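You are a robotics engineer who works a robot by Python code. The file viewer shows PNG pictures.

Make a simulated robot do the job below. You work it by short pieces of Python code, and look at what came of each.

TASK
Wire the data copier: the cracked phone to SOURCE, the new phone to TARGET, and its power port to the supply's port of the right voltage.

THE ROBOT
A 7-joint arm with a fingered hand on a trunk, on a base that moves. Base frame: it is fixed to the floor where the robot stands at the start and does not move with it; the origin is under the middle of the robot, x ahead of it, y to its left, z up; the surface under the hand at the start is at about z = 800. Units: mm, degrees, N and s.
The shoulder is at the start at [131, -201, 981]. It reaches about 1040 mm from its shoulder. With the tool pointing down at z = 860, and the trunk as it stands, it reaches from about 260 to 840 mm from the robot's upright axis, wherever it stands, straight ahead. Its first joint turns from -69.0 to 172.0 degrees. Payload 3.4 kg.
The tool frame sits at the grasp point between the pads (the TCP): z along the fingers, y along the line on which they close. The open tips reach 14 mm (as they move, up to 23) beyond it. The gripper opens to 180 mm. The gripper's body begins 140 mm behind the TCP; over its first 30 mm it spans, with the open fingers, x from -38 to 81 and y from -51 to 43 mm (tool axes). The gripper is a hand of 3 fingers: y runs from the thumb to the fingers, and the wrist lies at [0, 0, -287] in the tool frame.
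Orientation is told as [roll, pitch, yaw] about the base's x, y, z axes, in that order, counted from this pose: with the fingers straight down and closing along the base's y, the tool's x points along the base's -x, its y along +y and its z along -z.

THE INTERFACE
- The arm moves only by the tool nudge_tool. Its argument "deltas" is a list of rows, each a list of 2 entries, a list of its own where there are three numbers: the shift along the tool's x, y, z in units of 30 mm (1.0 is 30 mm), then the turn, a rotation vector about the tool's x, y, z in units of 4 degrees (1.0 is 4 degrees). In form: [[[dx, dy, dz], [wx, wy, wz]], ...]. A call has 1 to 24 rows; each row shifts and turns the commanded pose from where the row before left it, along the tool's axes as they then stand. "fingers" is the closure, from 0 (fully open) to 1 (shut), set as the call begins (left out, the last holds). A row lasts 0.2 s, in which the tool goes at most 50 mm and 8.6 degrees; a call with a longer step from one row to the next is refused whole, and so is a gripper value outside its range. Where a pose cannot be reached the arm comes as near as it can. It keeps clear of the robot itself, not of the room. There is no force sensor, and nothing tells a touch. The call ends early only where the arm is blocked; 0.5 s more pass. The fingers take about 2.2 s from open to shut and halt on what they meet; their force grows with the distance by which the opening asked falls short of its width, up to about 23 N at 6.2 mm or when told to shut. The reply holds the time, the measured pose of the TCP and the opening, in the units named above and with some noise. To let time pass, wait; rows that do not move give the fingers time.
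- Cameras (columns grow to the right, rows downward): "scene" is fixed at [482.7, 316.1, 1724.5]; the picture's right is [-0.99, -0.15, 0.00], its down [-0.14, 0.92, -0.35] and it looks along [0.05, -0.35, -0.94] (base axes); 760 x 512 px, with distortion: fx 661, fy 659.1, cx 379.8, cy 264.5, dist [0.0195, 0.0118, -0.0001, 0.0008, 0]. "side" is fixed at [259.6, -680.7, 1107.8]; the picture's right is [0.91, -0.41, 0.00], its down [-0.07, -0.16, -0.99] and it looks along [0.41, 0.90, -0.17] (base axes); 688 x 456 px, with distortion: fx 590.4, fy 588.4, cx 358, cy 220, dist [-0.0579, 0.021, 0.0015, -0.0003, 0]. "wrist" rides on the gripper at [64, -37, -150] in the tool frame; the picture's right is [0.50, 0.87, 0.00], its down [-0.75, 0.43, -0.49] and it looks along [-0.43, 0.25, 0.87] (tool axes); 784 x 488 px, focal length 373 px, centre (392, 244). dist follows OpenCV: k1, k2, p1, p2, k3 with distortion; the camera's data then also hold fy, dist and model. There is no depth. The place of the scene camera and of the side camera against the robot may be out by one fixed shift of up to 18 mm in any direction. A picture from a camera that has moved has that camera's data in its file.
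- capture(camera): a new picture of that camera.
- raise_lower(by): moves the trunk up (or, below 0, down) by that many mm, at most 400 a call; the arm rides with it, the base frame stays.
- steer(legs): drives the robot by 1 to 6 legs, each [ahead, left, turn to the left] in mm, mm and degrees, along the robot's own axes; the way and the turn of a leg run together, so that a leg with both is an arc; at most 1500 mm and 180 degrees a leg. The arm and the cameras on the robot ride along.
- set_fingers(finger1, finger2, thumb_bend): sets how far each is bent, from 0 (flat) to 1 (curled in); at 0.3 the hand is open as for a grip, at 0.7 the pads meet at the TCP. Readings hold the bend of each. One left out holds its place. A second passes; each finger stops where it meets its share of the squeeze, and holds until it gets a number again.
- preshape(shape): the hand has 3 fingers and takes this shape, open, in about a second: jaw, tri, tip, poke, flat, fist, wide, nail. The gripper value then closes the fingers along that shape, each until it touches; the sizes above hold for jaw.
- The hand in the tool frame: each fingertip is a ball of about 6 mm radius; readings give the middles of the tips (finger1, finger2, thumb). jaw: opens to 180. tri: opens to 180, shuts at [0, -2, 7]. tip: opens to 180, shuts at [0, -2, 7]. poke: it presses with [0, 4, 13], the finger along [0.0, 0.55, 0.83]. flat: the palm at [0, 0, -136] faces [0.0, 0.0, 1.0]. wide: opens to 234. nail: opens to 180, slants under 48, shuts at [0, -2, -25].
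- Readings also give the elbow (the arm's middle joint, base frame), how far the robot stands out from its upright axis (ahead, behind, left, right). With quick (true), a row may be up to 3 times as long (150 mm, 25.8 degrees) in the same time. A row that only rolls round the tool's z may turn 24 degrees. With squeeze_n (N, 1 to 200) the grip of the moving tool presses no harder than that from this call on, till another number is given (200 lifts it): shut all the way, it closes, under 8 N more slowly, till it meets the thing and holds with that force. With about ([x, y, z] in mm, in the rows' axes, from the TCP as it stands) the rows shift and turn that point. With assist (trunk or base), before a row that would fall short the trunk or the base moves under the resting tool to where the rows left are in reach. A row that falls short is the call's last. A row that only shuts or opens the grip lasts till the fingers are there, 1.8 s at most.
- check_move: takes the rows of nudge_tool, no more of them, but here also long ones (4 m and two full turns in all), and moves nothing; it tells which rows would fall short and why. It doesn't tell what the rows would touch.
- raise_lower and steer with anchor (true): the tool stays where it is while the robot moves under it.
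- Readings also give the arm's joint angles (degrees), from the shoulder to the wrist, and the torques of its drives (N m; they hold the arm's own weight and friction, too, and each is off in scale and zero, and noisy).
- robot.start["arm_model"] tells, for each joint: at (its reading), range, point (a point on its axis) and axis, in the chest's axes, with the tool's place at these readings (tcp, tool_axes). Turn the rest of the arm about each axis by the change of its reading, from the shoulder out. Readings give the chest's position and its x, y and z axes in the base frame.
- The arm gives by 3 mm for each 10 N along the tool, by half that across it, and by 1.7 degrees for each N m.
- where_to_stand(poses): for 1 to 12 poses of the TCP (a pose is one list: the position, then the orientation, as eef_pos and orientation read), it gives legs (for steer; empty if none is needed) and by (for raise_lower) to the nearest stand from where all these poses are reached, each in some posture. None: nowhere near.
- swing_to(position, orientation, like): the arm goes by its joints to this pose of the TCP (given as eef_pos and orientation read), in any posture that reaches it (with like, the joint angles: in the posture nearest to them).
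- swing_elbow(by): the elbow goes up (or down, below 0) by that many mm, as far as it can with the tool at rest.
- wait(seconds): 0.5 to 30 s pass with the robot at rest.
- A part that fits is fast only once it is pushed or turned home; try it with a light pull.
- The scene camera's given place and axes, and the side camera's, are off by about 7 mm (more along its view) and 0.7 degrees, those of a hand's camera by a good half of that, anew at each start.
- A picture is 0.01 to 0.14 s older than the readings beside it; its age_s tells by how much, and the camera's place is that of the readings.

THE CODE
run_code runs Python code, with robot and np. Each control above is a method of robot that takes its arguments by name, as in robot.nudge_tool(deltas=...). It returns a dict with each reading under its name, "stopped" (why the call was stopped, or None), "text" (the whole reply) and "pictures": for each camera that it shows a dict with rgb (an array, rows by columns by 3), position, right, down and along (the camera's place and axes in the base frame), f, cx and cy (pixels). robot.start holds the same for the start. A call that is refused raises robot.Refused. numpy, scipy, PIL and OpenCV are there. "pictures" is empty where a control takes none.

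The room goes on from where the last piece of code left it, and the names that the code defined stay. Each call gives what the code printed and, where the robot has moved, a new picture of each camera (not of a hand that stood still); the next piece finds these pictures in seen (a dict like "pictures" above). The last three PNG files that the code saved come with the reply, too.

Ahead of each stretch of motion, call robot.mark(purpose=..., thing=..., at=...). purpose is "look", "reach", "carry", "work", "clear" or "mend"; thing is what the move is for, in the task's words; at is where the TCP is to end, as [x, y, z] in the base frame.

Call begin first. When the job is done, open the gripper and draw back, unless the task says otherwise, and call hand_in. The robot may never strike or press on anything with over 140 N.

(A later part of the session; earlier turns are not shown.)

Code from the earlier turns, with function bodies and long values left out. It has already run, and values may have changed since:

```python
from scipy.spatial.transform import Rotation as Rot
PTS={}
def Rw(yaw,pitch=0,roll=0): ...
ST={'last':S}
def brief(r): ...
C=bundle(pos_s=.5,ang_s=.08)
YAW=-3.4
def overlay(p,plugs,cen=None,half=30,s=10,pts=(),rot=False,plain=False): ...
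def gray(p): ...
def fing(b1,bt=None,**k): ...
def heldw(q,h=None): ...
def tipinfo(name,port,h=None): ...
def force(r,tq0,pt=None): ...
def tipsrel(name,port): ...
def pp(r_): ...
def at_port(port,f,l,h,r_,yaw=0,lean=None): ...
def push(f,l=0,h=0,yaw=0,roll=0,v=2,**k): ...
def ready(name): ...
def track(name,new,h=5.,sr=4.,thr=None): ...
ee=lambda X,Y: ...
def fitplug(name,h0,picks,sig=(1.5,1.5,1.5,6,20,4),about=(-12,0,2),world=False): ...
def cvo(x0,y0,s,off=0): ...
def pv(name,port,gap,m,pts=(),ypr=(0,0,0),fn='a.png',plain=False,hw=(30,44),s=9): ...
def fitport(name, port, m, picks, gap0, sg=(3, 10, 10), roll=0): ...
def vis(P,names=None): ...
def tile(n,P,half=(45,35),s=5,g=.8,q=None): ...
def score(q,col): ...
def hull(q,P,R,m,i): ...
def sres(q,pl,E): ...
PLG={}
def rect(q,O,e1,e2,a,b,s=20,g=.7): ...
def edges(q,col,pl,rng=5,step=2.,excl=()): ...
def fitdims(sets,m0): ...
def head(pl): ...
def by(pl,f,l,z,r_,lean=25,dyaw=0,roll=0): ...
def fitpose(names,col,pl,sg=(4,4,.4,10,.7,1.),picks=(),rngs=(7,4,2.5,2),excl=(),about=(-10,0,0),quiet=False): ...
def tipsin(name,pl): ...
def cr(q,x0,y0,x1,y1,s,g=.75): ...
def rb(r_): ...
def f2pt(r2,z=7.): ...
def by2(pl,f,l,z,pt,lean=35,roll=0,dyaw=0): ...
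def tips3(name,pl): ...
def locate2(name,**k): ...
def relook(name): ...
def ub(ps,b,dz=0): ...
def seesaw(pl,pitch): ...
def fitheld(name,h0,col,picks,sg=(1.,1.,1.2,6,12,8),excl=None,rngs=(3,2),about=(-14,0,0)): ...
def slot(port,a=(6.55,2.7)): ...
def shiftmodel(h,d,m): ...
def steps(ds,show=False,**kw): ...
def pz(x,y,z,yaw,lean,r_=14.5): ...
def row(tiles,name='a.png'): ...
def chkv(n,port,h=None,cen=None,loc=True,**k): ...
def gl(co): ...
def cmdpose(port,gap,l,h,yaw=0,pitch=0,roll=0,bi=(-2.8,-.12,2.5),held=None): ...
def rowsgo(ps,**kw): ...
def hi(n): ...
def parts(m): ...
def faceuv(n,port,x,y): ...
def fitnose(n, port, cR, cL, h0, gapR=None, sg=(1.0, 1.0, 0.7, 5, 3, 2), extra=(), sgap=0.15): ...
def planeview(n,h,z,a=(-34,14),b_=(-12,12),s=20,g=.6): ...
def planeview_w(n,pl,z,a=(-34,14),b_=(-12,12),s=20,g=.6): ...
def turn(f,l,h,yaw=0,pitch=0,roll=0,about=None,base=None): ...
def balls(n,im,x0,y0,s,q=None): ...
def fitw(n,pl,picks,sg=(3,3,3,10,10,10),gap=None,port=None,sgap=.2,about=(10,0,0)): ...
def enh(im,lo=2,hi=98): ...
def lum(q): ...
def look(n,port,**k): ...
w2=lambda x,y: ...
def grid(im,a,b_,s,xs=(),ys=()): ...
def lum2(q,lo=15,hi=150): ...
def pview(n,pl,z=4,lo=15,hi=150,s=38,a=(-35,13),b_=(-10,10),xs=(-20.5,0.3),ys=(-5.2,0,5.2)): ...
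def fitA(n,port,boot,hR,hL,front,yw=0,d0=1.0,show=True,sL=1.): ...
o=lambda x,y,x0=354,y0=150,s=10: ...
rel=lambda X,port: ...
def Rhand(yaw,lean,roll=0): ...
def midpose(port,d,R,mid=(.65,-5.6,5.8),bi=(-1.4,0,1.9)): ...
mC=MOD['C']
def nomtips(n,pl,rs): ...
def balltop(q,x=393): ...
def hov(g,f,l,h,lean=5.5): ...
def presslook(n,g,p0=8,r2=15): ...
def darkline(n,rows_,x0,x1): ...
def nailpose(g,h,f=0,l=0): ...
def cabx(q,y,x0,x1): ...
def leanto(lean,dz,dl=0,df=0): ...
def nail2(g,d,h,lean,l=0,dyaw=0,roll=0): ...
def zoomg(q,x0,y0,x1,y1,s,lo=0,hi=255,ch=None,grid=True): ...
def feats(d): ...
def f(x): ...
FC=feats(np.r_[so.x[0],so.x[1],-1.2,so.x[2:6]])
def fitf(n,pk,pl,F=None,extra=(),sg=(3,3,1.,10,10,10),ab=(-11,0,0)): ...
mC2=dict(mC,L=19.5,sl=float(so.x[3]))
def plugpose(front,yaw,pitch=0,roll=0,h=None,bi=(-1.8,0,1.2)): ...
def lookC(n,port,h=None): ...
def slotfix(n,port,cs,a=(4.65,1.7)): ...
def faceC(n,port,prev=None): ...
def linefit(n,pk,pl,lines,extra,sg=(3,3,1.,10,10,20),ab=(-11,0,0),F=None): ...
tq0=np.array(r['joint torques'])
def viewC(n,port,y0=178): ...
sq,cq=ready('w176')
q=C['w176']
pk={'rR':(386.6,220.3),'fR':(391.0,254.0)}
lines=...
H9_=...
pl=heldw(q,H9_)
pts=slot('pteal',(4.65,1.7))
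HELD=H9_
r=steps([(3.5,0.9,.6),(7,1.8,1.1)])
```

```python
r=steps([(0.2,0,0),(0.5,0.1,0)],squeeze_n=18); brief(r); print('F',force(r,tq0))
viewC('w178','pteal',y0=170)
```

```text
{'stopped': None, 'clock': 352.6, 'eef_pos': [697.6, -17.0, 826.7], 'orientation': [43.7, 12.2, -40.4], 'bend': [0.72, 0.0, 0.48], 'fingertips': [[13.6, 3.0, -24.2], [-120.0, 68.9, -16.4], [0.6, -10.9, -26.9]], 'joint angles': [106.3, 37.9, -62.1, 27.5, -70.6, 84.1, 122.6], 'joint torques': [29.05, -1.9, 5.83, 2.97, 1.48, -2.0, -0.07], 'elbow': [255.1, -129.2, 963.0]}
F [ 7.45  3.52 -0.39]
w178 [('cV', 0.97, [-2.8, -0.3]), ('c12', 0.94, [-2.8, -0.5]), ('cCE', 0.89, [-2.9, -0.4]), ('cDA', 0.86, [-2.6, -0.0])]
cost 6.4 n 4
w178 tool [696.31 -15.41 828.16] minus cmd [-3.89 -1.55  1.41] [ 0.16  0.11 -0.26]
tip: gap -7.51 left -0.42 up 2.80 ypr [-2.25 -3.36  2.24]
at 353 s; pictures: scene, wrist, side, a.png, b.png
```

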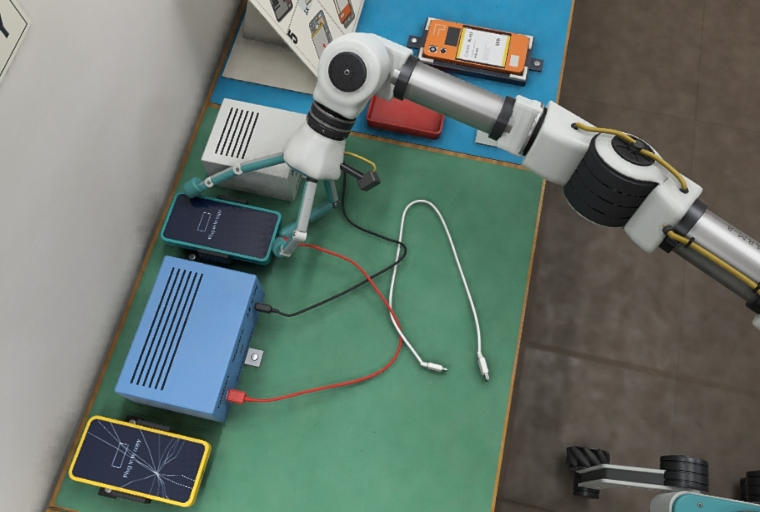

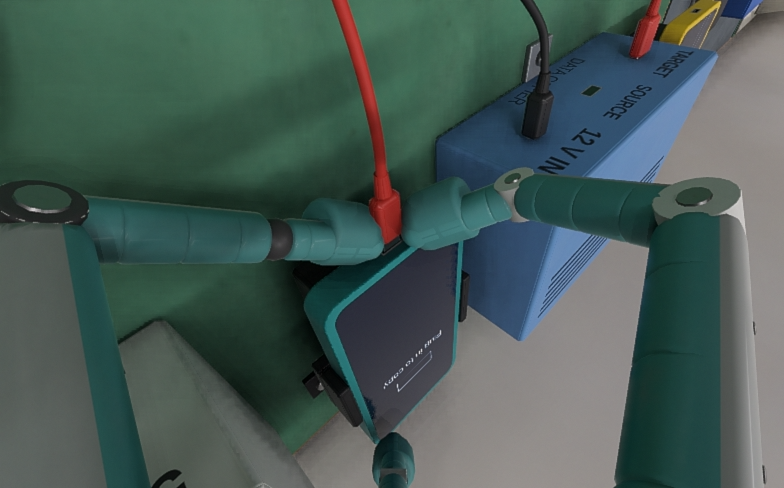

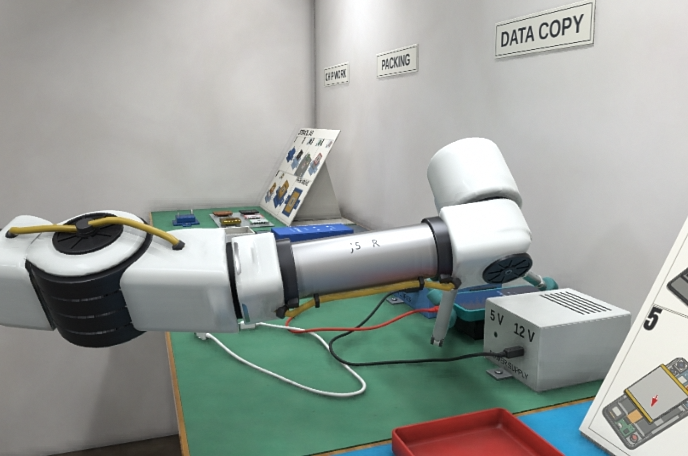

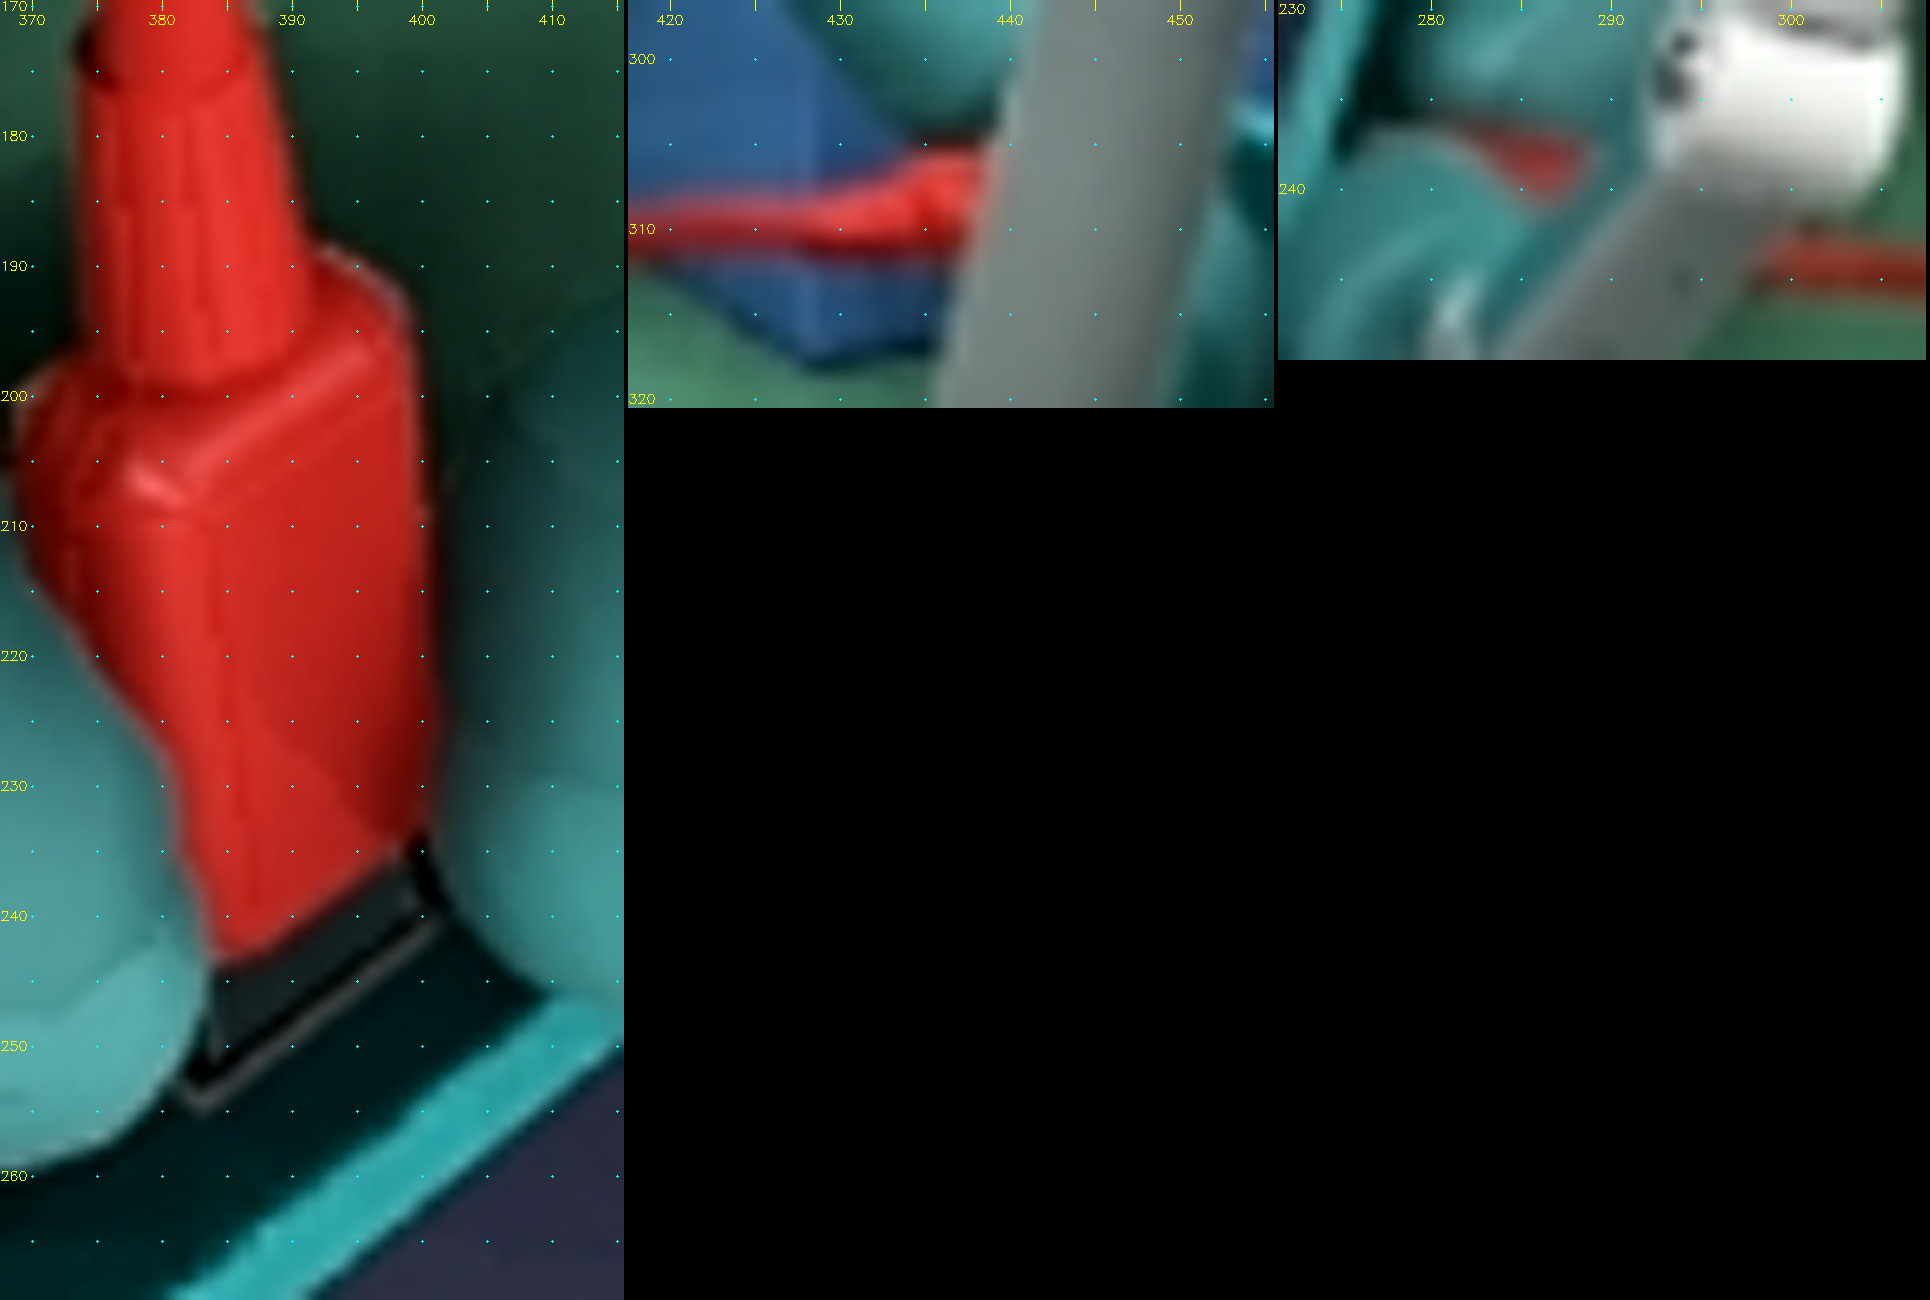

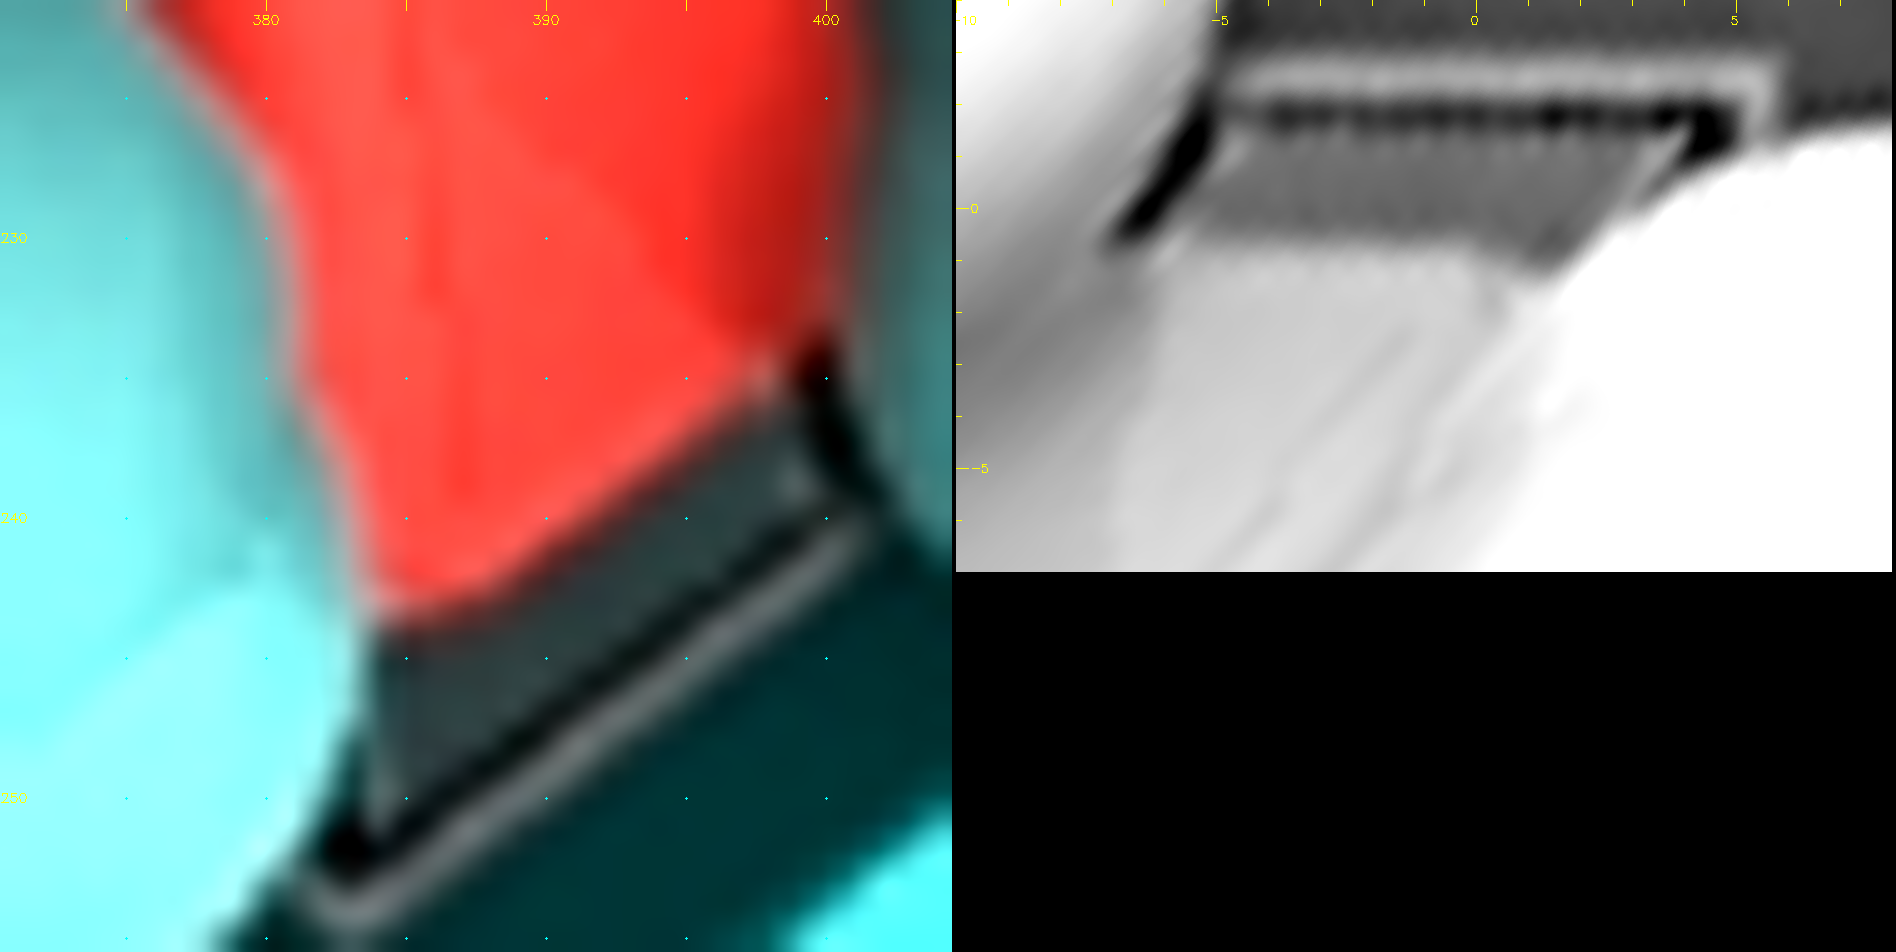

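```python
brief(ST['last']); print(ST['cmd'])
viewC('w179','pteal')
sq,cq=ready('w179')
row([cq['rgb'],sq['rgb']],'c.png')
```

```text
{'stopped': None, 'clock': 352.6, 'eef_pos': [697.6, -17.0, 826.7], 'orientation': [43.7, 12.2, -40.4], 'bend': [0.72, 0.0, 0.48], 'fingertips': [[13.6, 3.0, -24.2], [-120.0, 68.9, -16.4], [0.6, -10.9, -26.9]], 'joint angles': [106.3, 37.9, -62.1, 27.5, -70.6, 84.1, 122.6], 'joint torques': [29.05, -1.9, 5.83, 2.97, 1.48, -2.0, -0.07], 'elbow': [255.1, -129.2, 963.0]}
(array([700.2 , -13.86, 826.75]), array([[-0.75,  0.58,  0.33],
       [ 0.63,  0.46,  0.62],
       [ 0.21,  0.68, -0.71]]))
w179 [('cV', 0.97, [-2.8, -0.3]), ('c12', 0.94, [-2.8, -0.5]), ('cCE', 0.88, [-2.9, -0.4]), ('cDA', 0.86, [-2.6, -0.0])]
cost 6.5 n 4
w179 tool [696.31 -15.42 828.16] minus cmd [-3.9  -1.56  1.41] [ 0.16  0.11 -0.26]
tip: gap -7.51 left -0.43 up 2.80 ypr [-2.25 -3.36  2.24]
at 353 s; pictures: a.png, b.png, c.png
```

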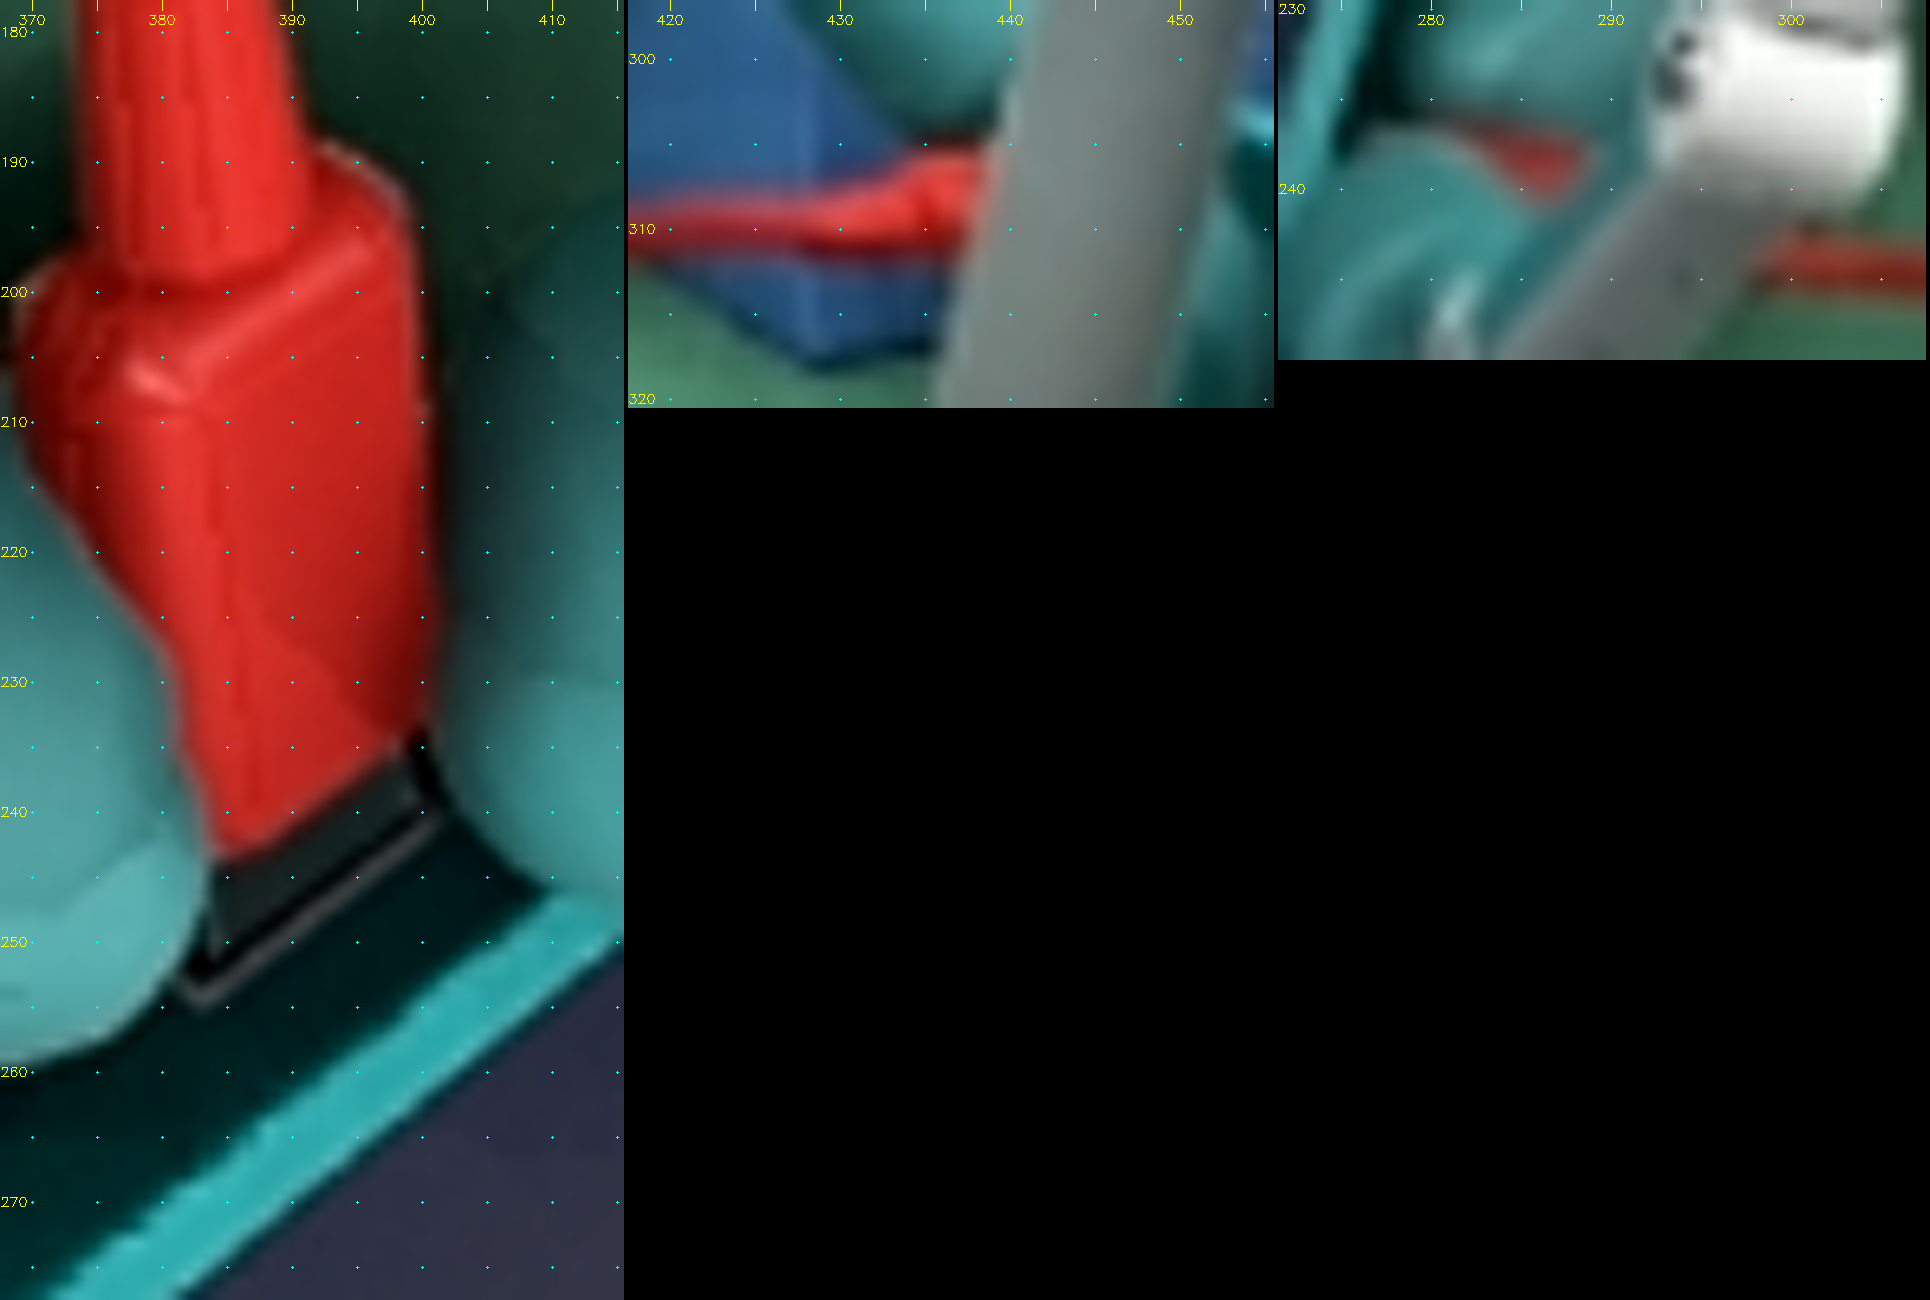

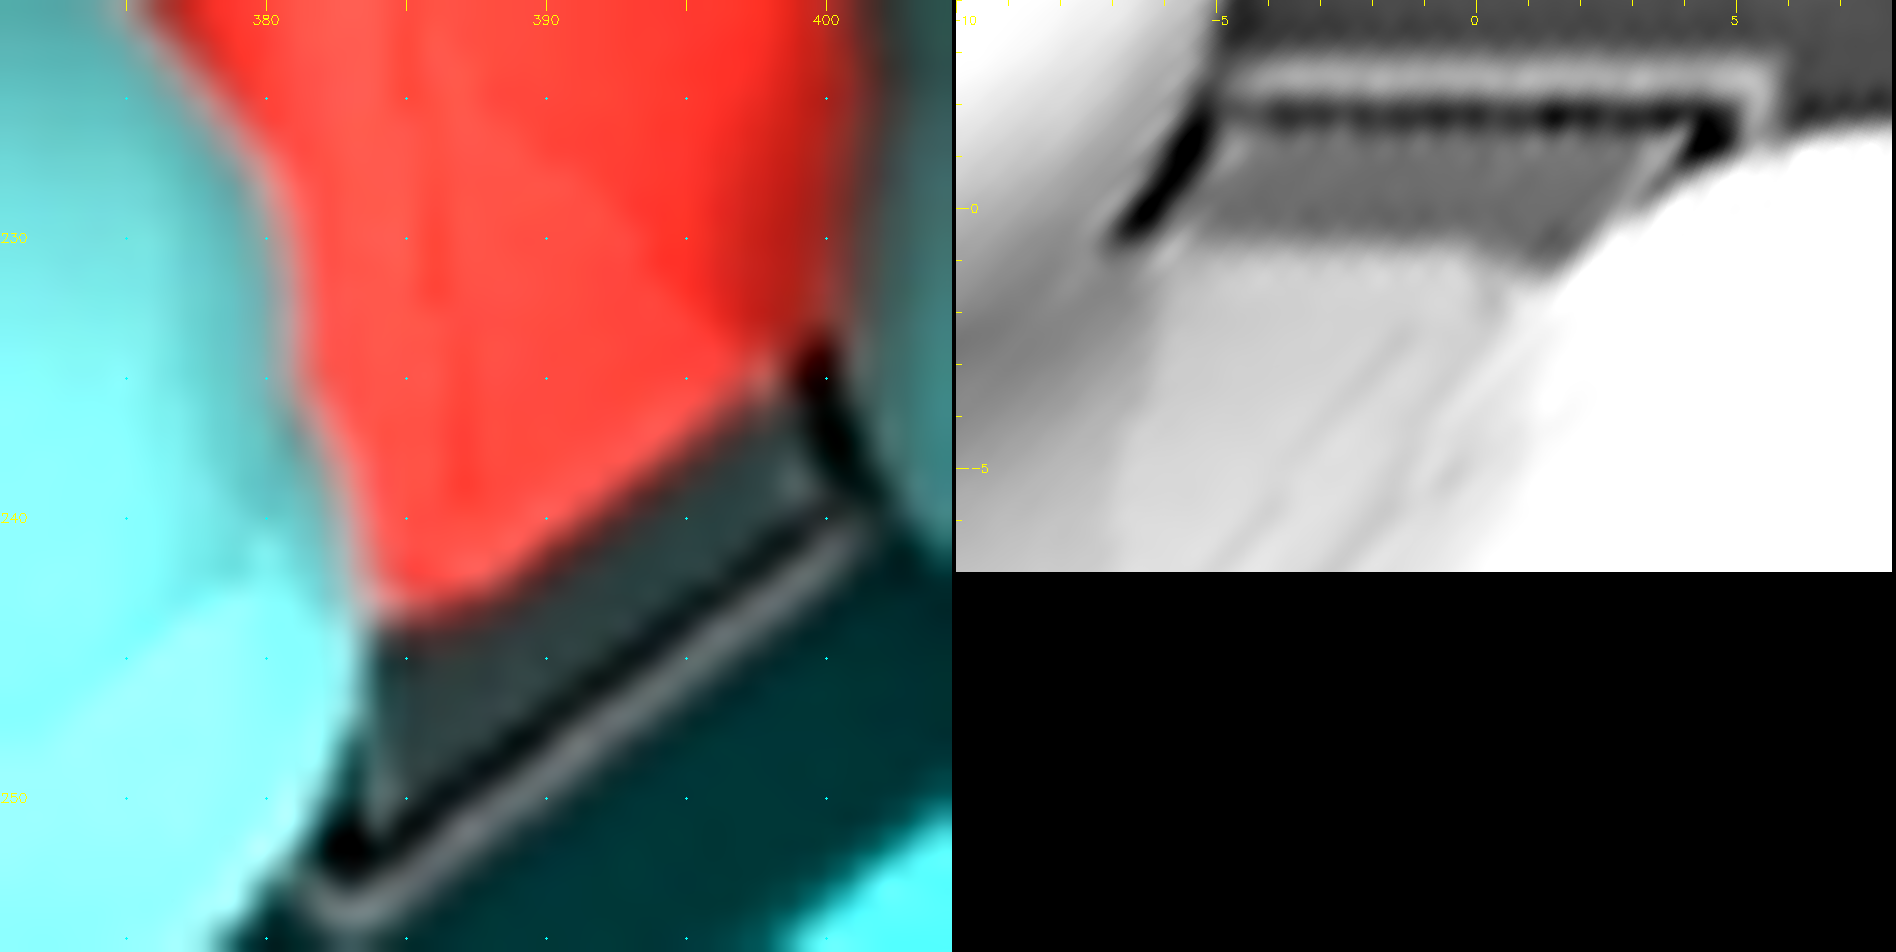

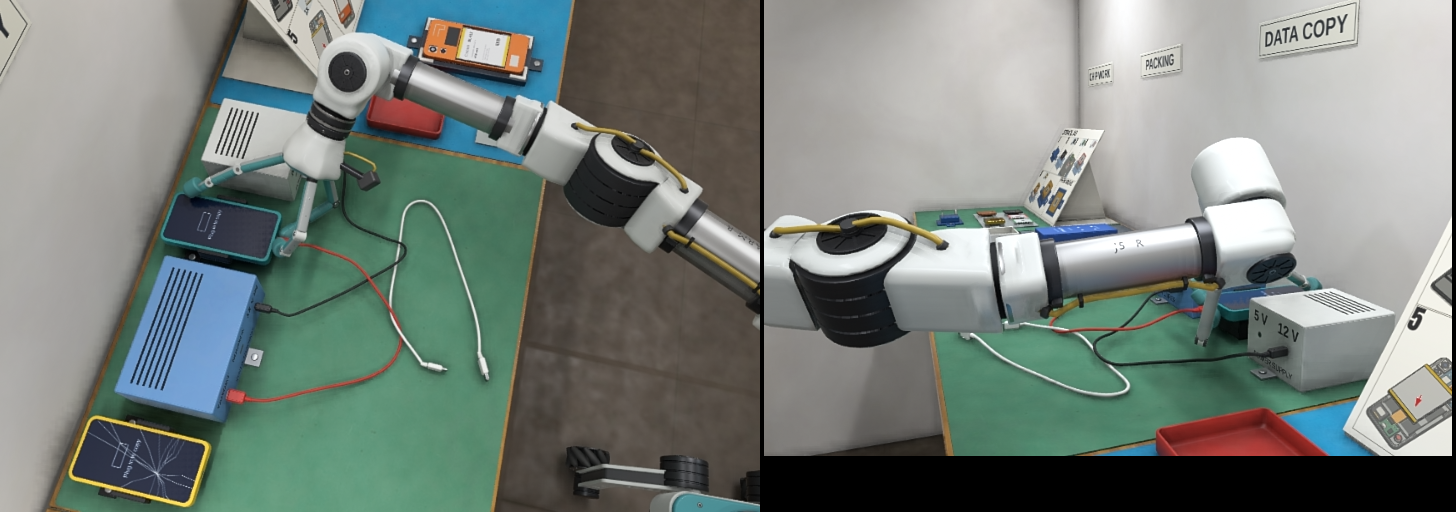

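```python
print('force',force(ST['last'],tq0))
robot.mark(purpose='clear',thing='red small plug in the new phone',at=[697,-16,828])
r=steps([(-.6,-.3,0)],squeeze_n=11)
print(force(r,tq0), r['fingertips'])
r=fing(0.0,0.0); brief(r); print(force(r,tq0))
viewC('w180','pteal')
```

```text
force [ 7.45  3.52 -0.39]
[5.3  2.71 0.2 ] [[12.0, 4.1, -24.8], [-120.0, 68.9, -16.4], [0.6, -10.9, -26.9]]
bend [0.55, 0.0, 0.48] tips [[37.5, 22.1, -14.6], [0.1, -36.0, -14.9]] centres 69.1 tq [26.73, 1.63, 5.31, 2.98, 0.97, -0.07, -0.03] None
{'stopped': None, 'clock': 354.5, 'eef_pos': [699.3, -15.4, 828.3], 'orientation': [43.8, 12.3, -40.3], 'bend': [0.55, 0.0, 0.48], 'fingertips': [[37.5, 22.1, -14.6], [-120.0, 68.9, -16.4], [0.1, -36.0, -14.9]], 'joint angles': [106.6, 37.5, -62.2, 26.7, -70.6, 84.3, 122.2], 'joint torques': [26.73, 1.63, 5.31, 2.98, 0.97, -0.07, -0.03], 'elbow': [252.8, -125.0, 965.2]}
[-0.08  0.61 -0.5 ]
w180 [('psrc', 0.96, [-3.3, 0.1]), ('cV', 0.86, [-2.0, -0.7]), ('c12', 0.94, [-2.0, -0.2]), ('cCE', 0.89, [-2.0, 0.0])]
cost 12.7 n 4
w180 tool [697.79 -14.12 828.89] minus cmd [-1.79  0.01  2.14] [0.31 0.25 0.01]
tip: gap -9.02 left 0.93 up 3.48 ypr [-1.99 -3.2   2.38]
at 355 s; pictures: scene, wrist, side, a.png, b.png
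```

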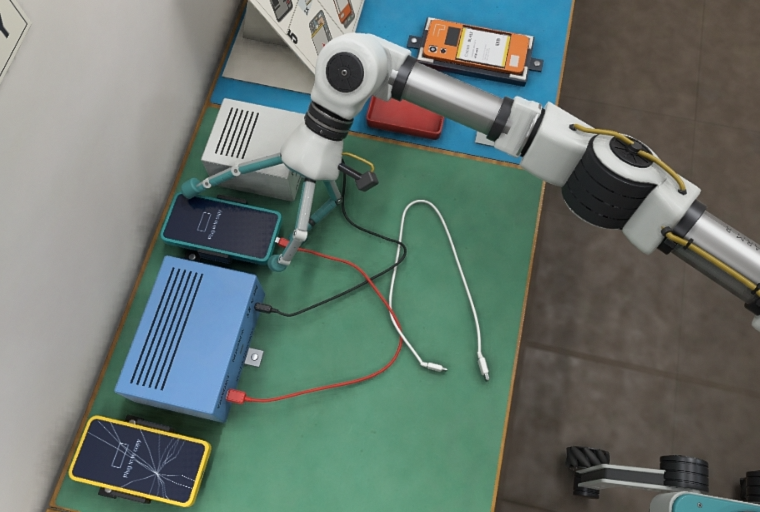

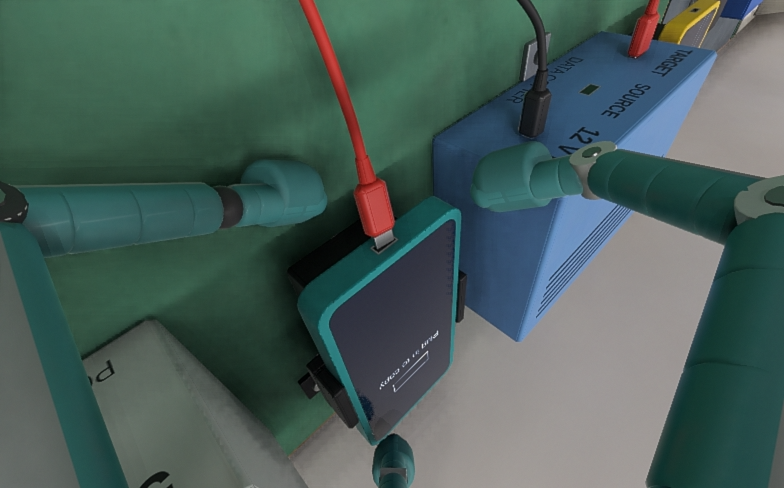

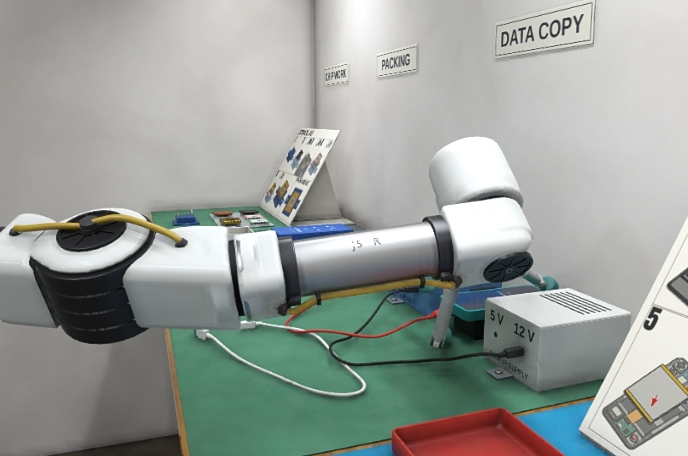

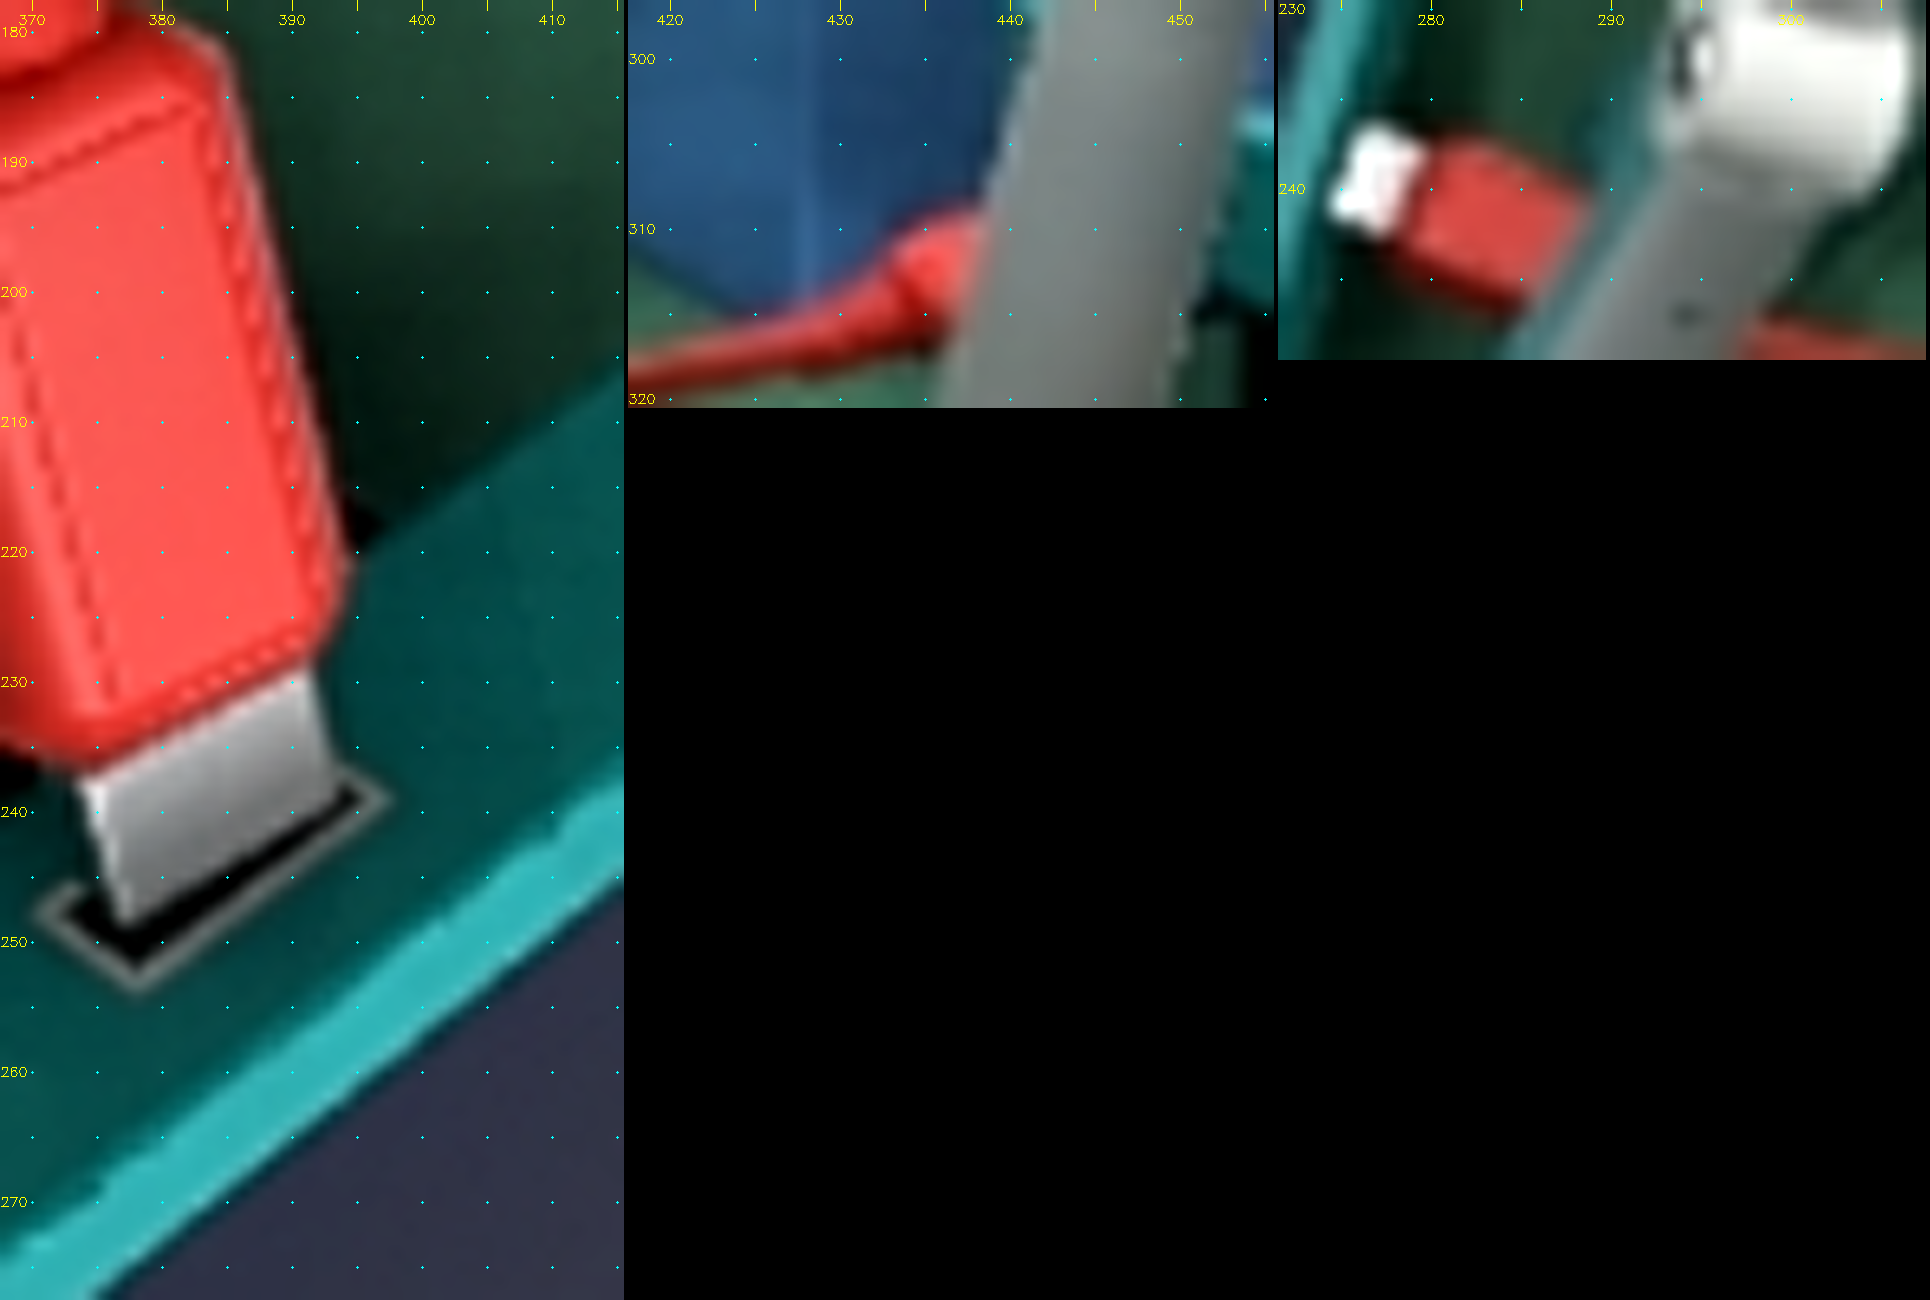

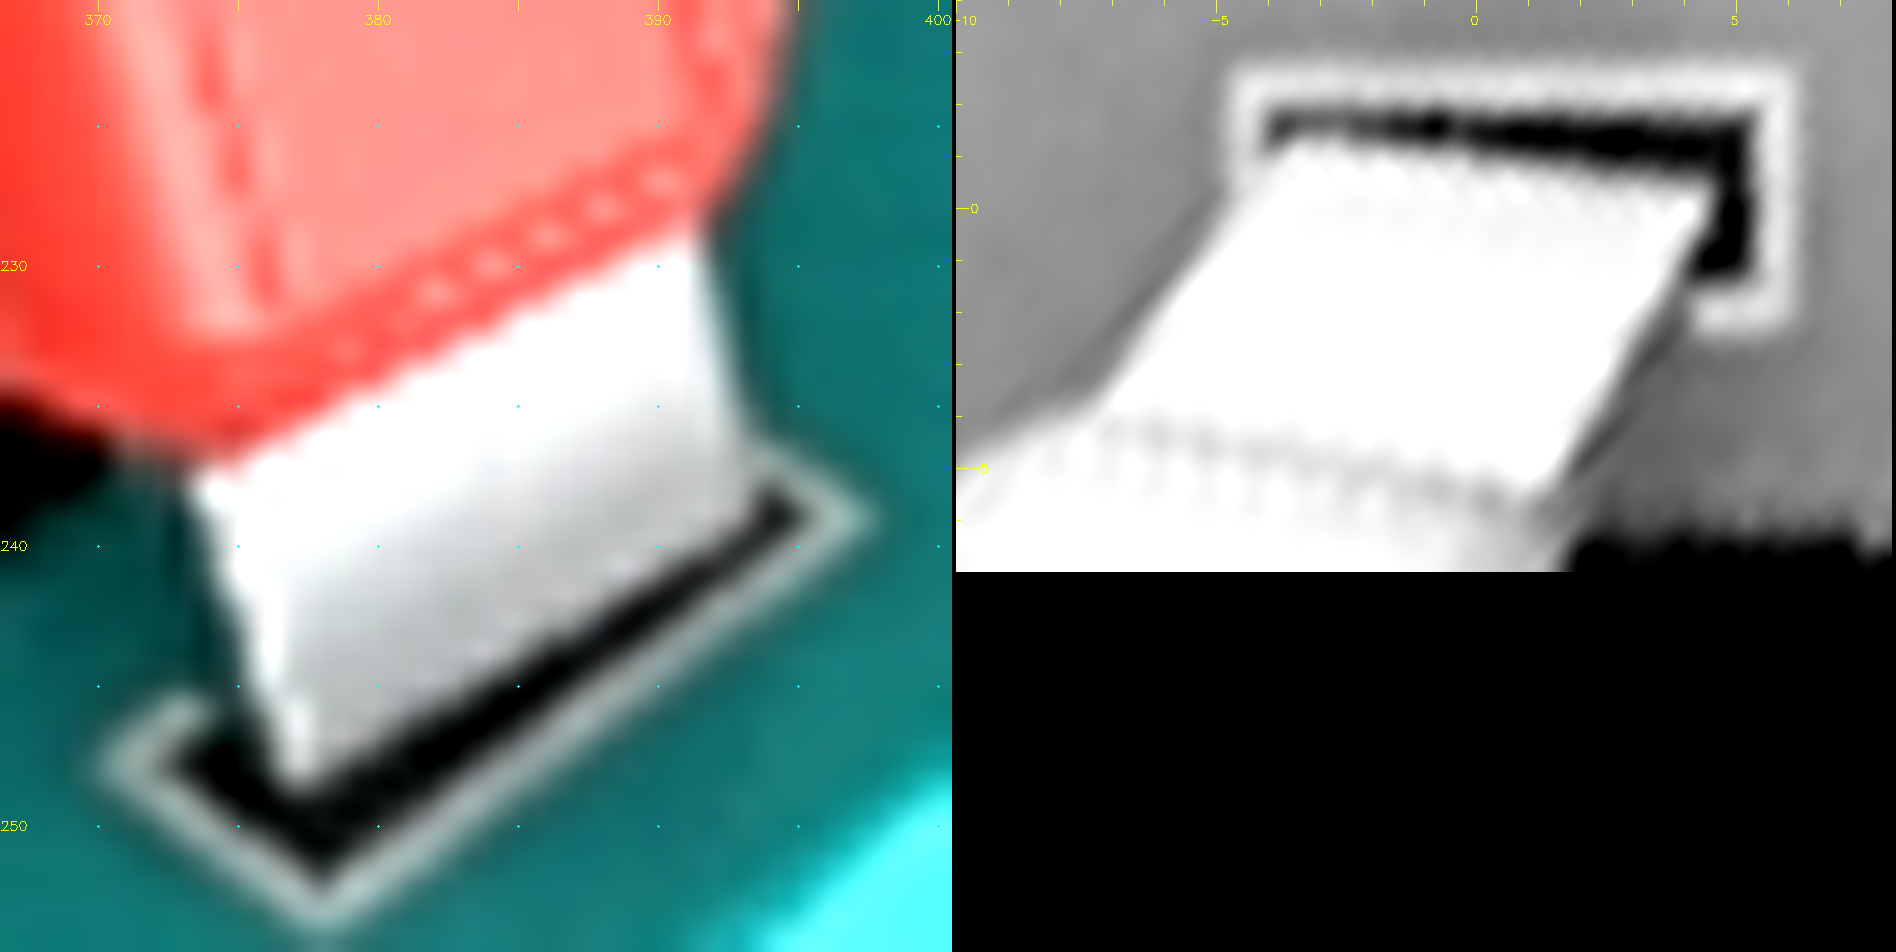

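```python
print(FC); print(mC,mC2,HELD[2])
q=C['w180']
row([zoomg(q,345,140,405,260,11,15,230)],'a.png')
```

```text
{'rR': (np.float64(-17.781663258240094), np.float64(-3.5493689296082995), 3.7), 'rL': (np.float64(-17.781663258240094), np.float64(3.5493689296082995), 3.7), 'fR': (np.float64(-1.2), np.float64(-3.5493689296082995), 3.7), 'fL': (np.float64(-1.2), np.float64(3.5493689296082995), 3.7), 'sR': (np.float64(7.814723730278883), np.float64(-3.5579513115690307), 0.6), 'sL': (np.float64(7.814723730278883), np.float64(3.5579513115690307), 0.6), 'bt': (np.float64(-29.159972435385324), 0, 2.4), 'bL': (np.float64(-29.159972435385324), 2.5, 0), 'bR': (np.float64(-29.159972435385324), -2.5, 0), 'ro': (np.float64(-20.594327391206342), 0, 3.1)}
{'L': np.float64(19.04986783662693), 'W': np.float64(11.93889895089541), 'H': np.float64(7.370974525402069), 'c': np.float64(3.207511633134887), 'cr': np.float64(2.0878696932548335), 'ci': np.float64(1.3866403474005502), 'sl': 8.0, 'sw': 8.3, 'sh': 2.5, 'round': False} {'L': 19.5, 'W': np.float64(11.93889895089541), 'H': np.float64(7.370974525402069), 'c': np.float64(3.207511633134887), 'cr': np.float64(2.0878696932548335), 'ci': np.float64(1.3866403474005502), 'sl': 7.814723730278883, 'sw': 8.3, 'sh': 2.5, 'round': False} {'L': 19.5, 'W': np.float64(11.93889895089541), 'H': np.float64(7.370974525402069), 'c': np.float64(3.207511633134887), 'cr': np.float64(2.0878696932548335), 'ci': np.float64(1.3866403474005502), 'sl': 7.814723730278883, 'sw': 8.3, 'sh': 2.5, 'round': False}
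at 355 s; pictures: a.png
```

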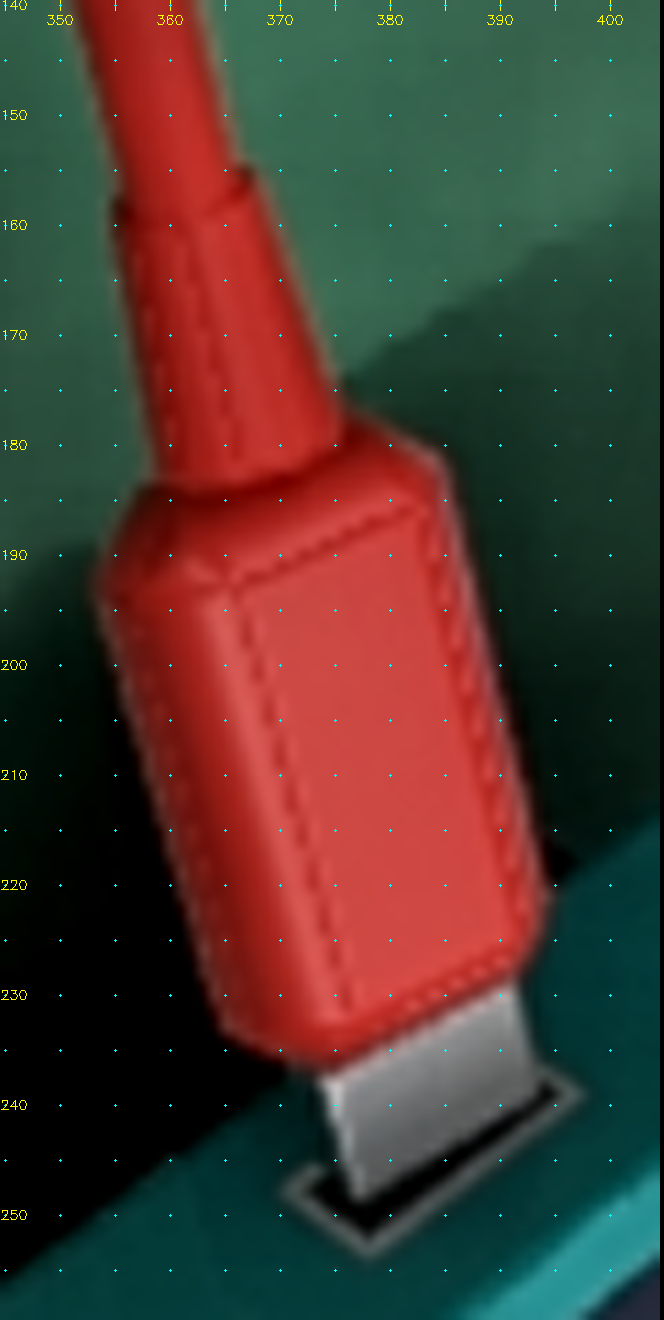

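```python
slotfix('w180','pteal',[(372.6,247.3),None,(378,251.9),(395.4,238.9)])
q=C['w180']; sq,cq=ready('w180')
R_=Rw(YAW-6,-14,5); pl0=(PTS['pteal']-R_[:,0]*5.5,R_,mC2)
ex=[(cq,(0,0,1.2),(278.3,240.3),.4)]
h_=fitf('w180',{'rR':(365.2,193),'rL':(383,185.5),'fR':(375.5,233),'fL':(390.5,225.5),'bL':(367.8,155.2),'bR':(354.8,158)},pl0,sg=(3,.5,.6,10,15,10),ab=(5.5,0,0))
pl=heldw(q,h_); PLG['rC']=pl
print('front rel',(pl[0]-PTS['pteal'])@Rw(YAW),'ypr',Rot.from_matrix(Rw(YAW).T@pl[1]).as_euler('ZYX',degrees=True))
for s_ in (-19.5,-24,-29): print(s_,((pl[0]+pl[1][:,0]*s_-PTS['pteal'])@Rw(YAW)).round(1))
row([overlay(q,[pl],cen=(376,205),half=(30,55),s=9),overlay(sq,[pl],half=(22,14),s=16),overlay(cq,[pl],half=(20,14),s=16)])
```

```text
slot px off [[-0.7, 0.8], [-1.1, 1.2], [-0.6, 1.0]]
dx [-1.4  -0.56 -0.11 -0.02 -1.09  5.24] sd [0.43 0.39 0.51 0.72 1.2  1.85] res [ 0.2 -0.5 -2.9  0.6 -0.5 -0.1  1.8 -0.1 -0.4 -2.   1.8  4.3]
P [683.65 -27.83 838.68] ypr [ -9.52 -15.09  10.27]
tips in plug [[-5.8, 41.2, 18.9], [-15.6, -16.7, -17.5]]
front rel [-6.65  0.16 -1.93] ypr [ -6.12 -15.09  10.27]
-19.5 [-25.4   2.2  -7. ]
-24 [-29.7   2.6  -8.2]
-29 [-34.5   3.1  -9.5]
at 355 s; pictures: a.png
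```

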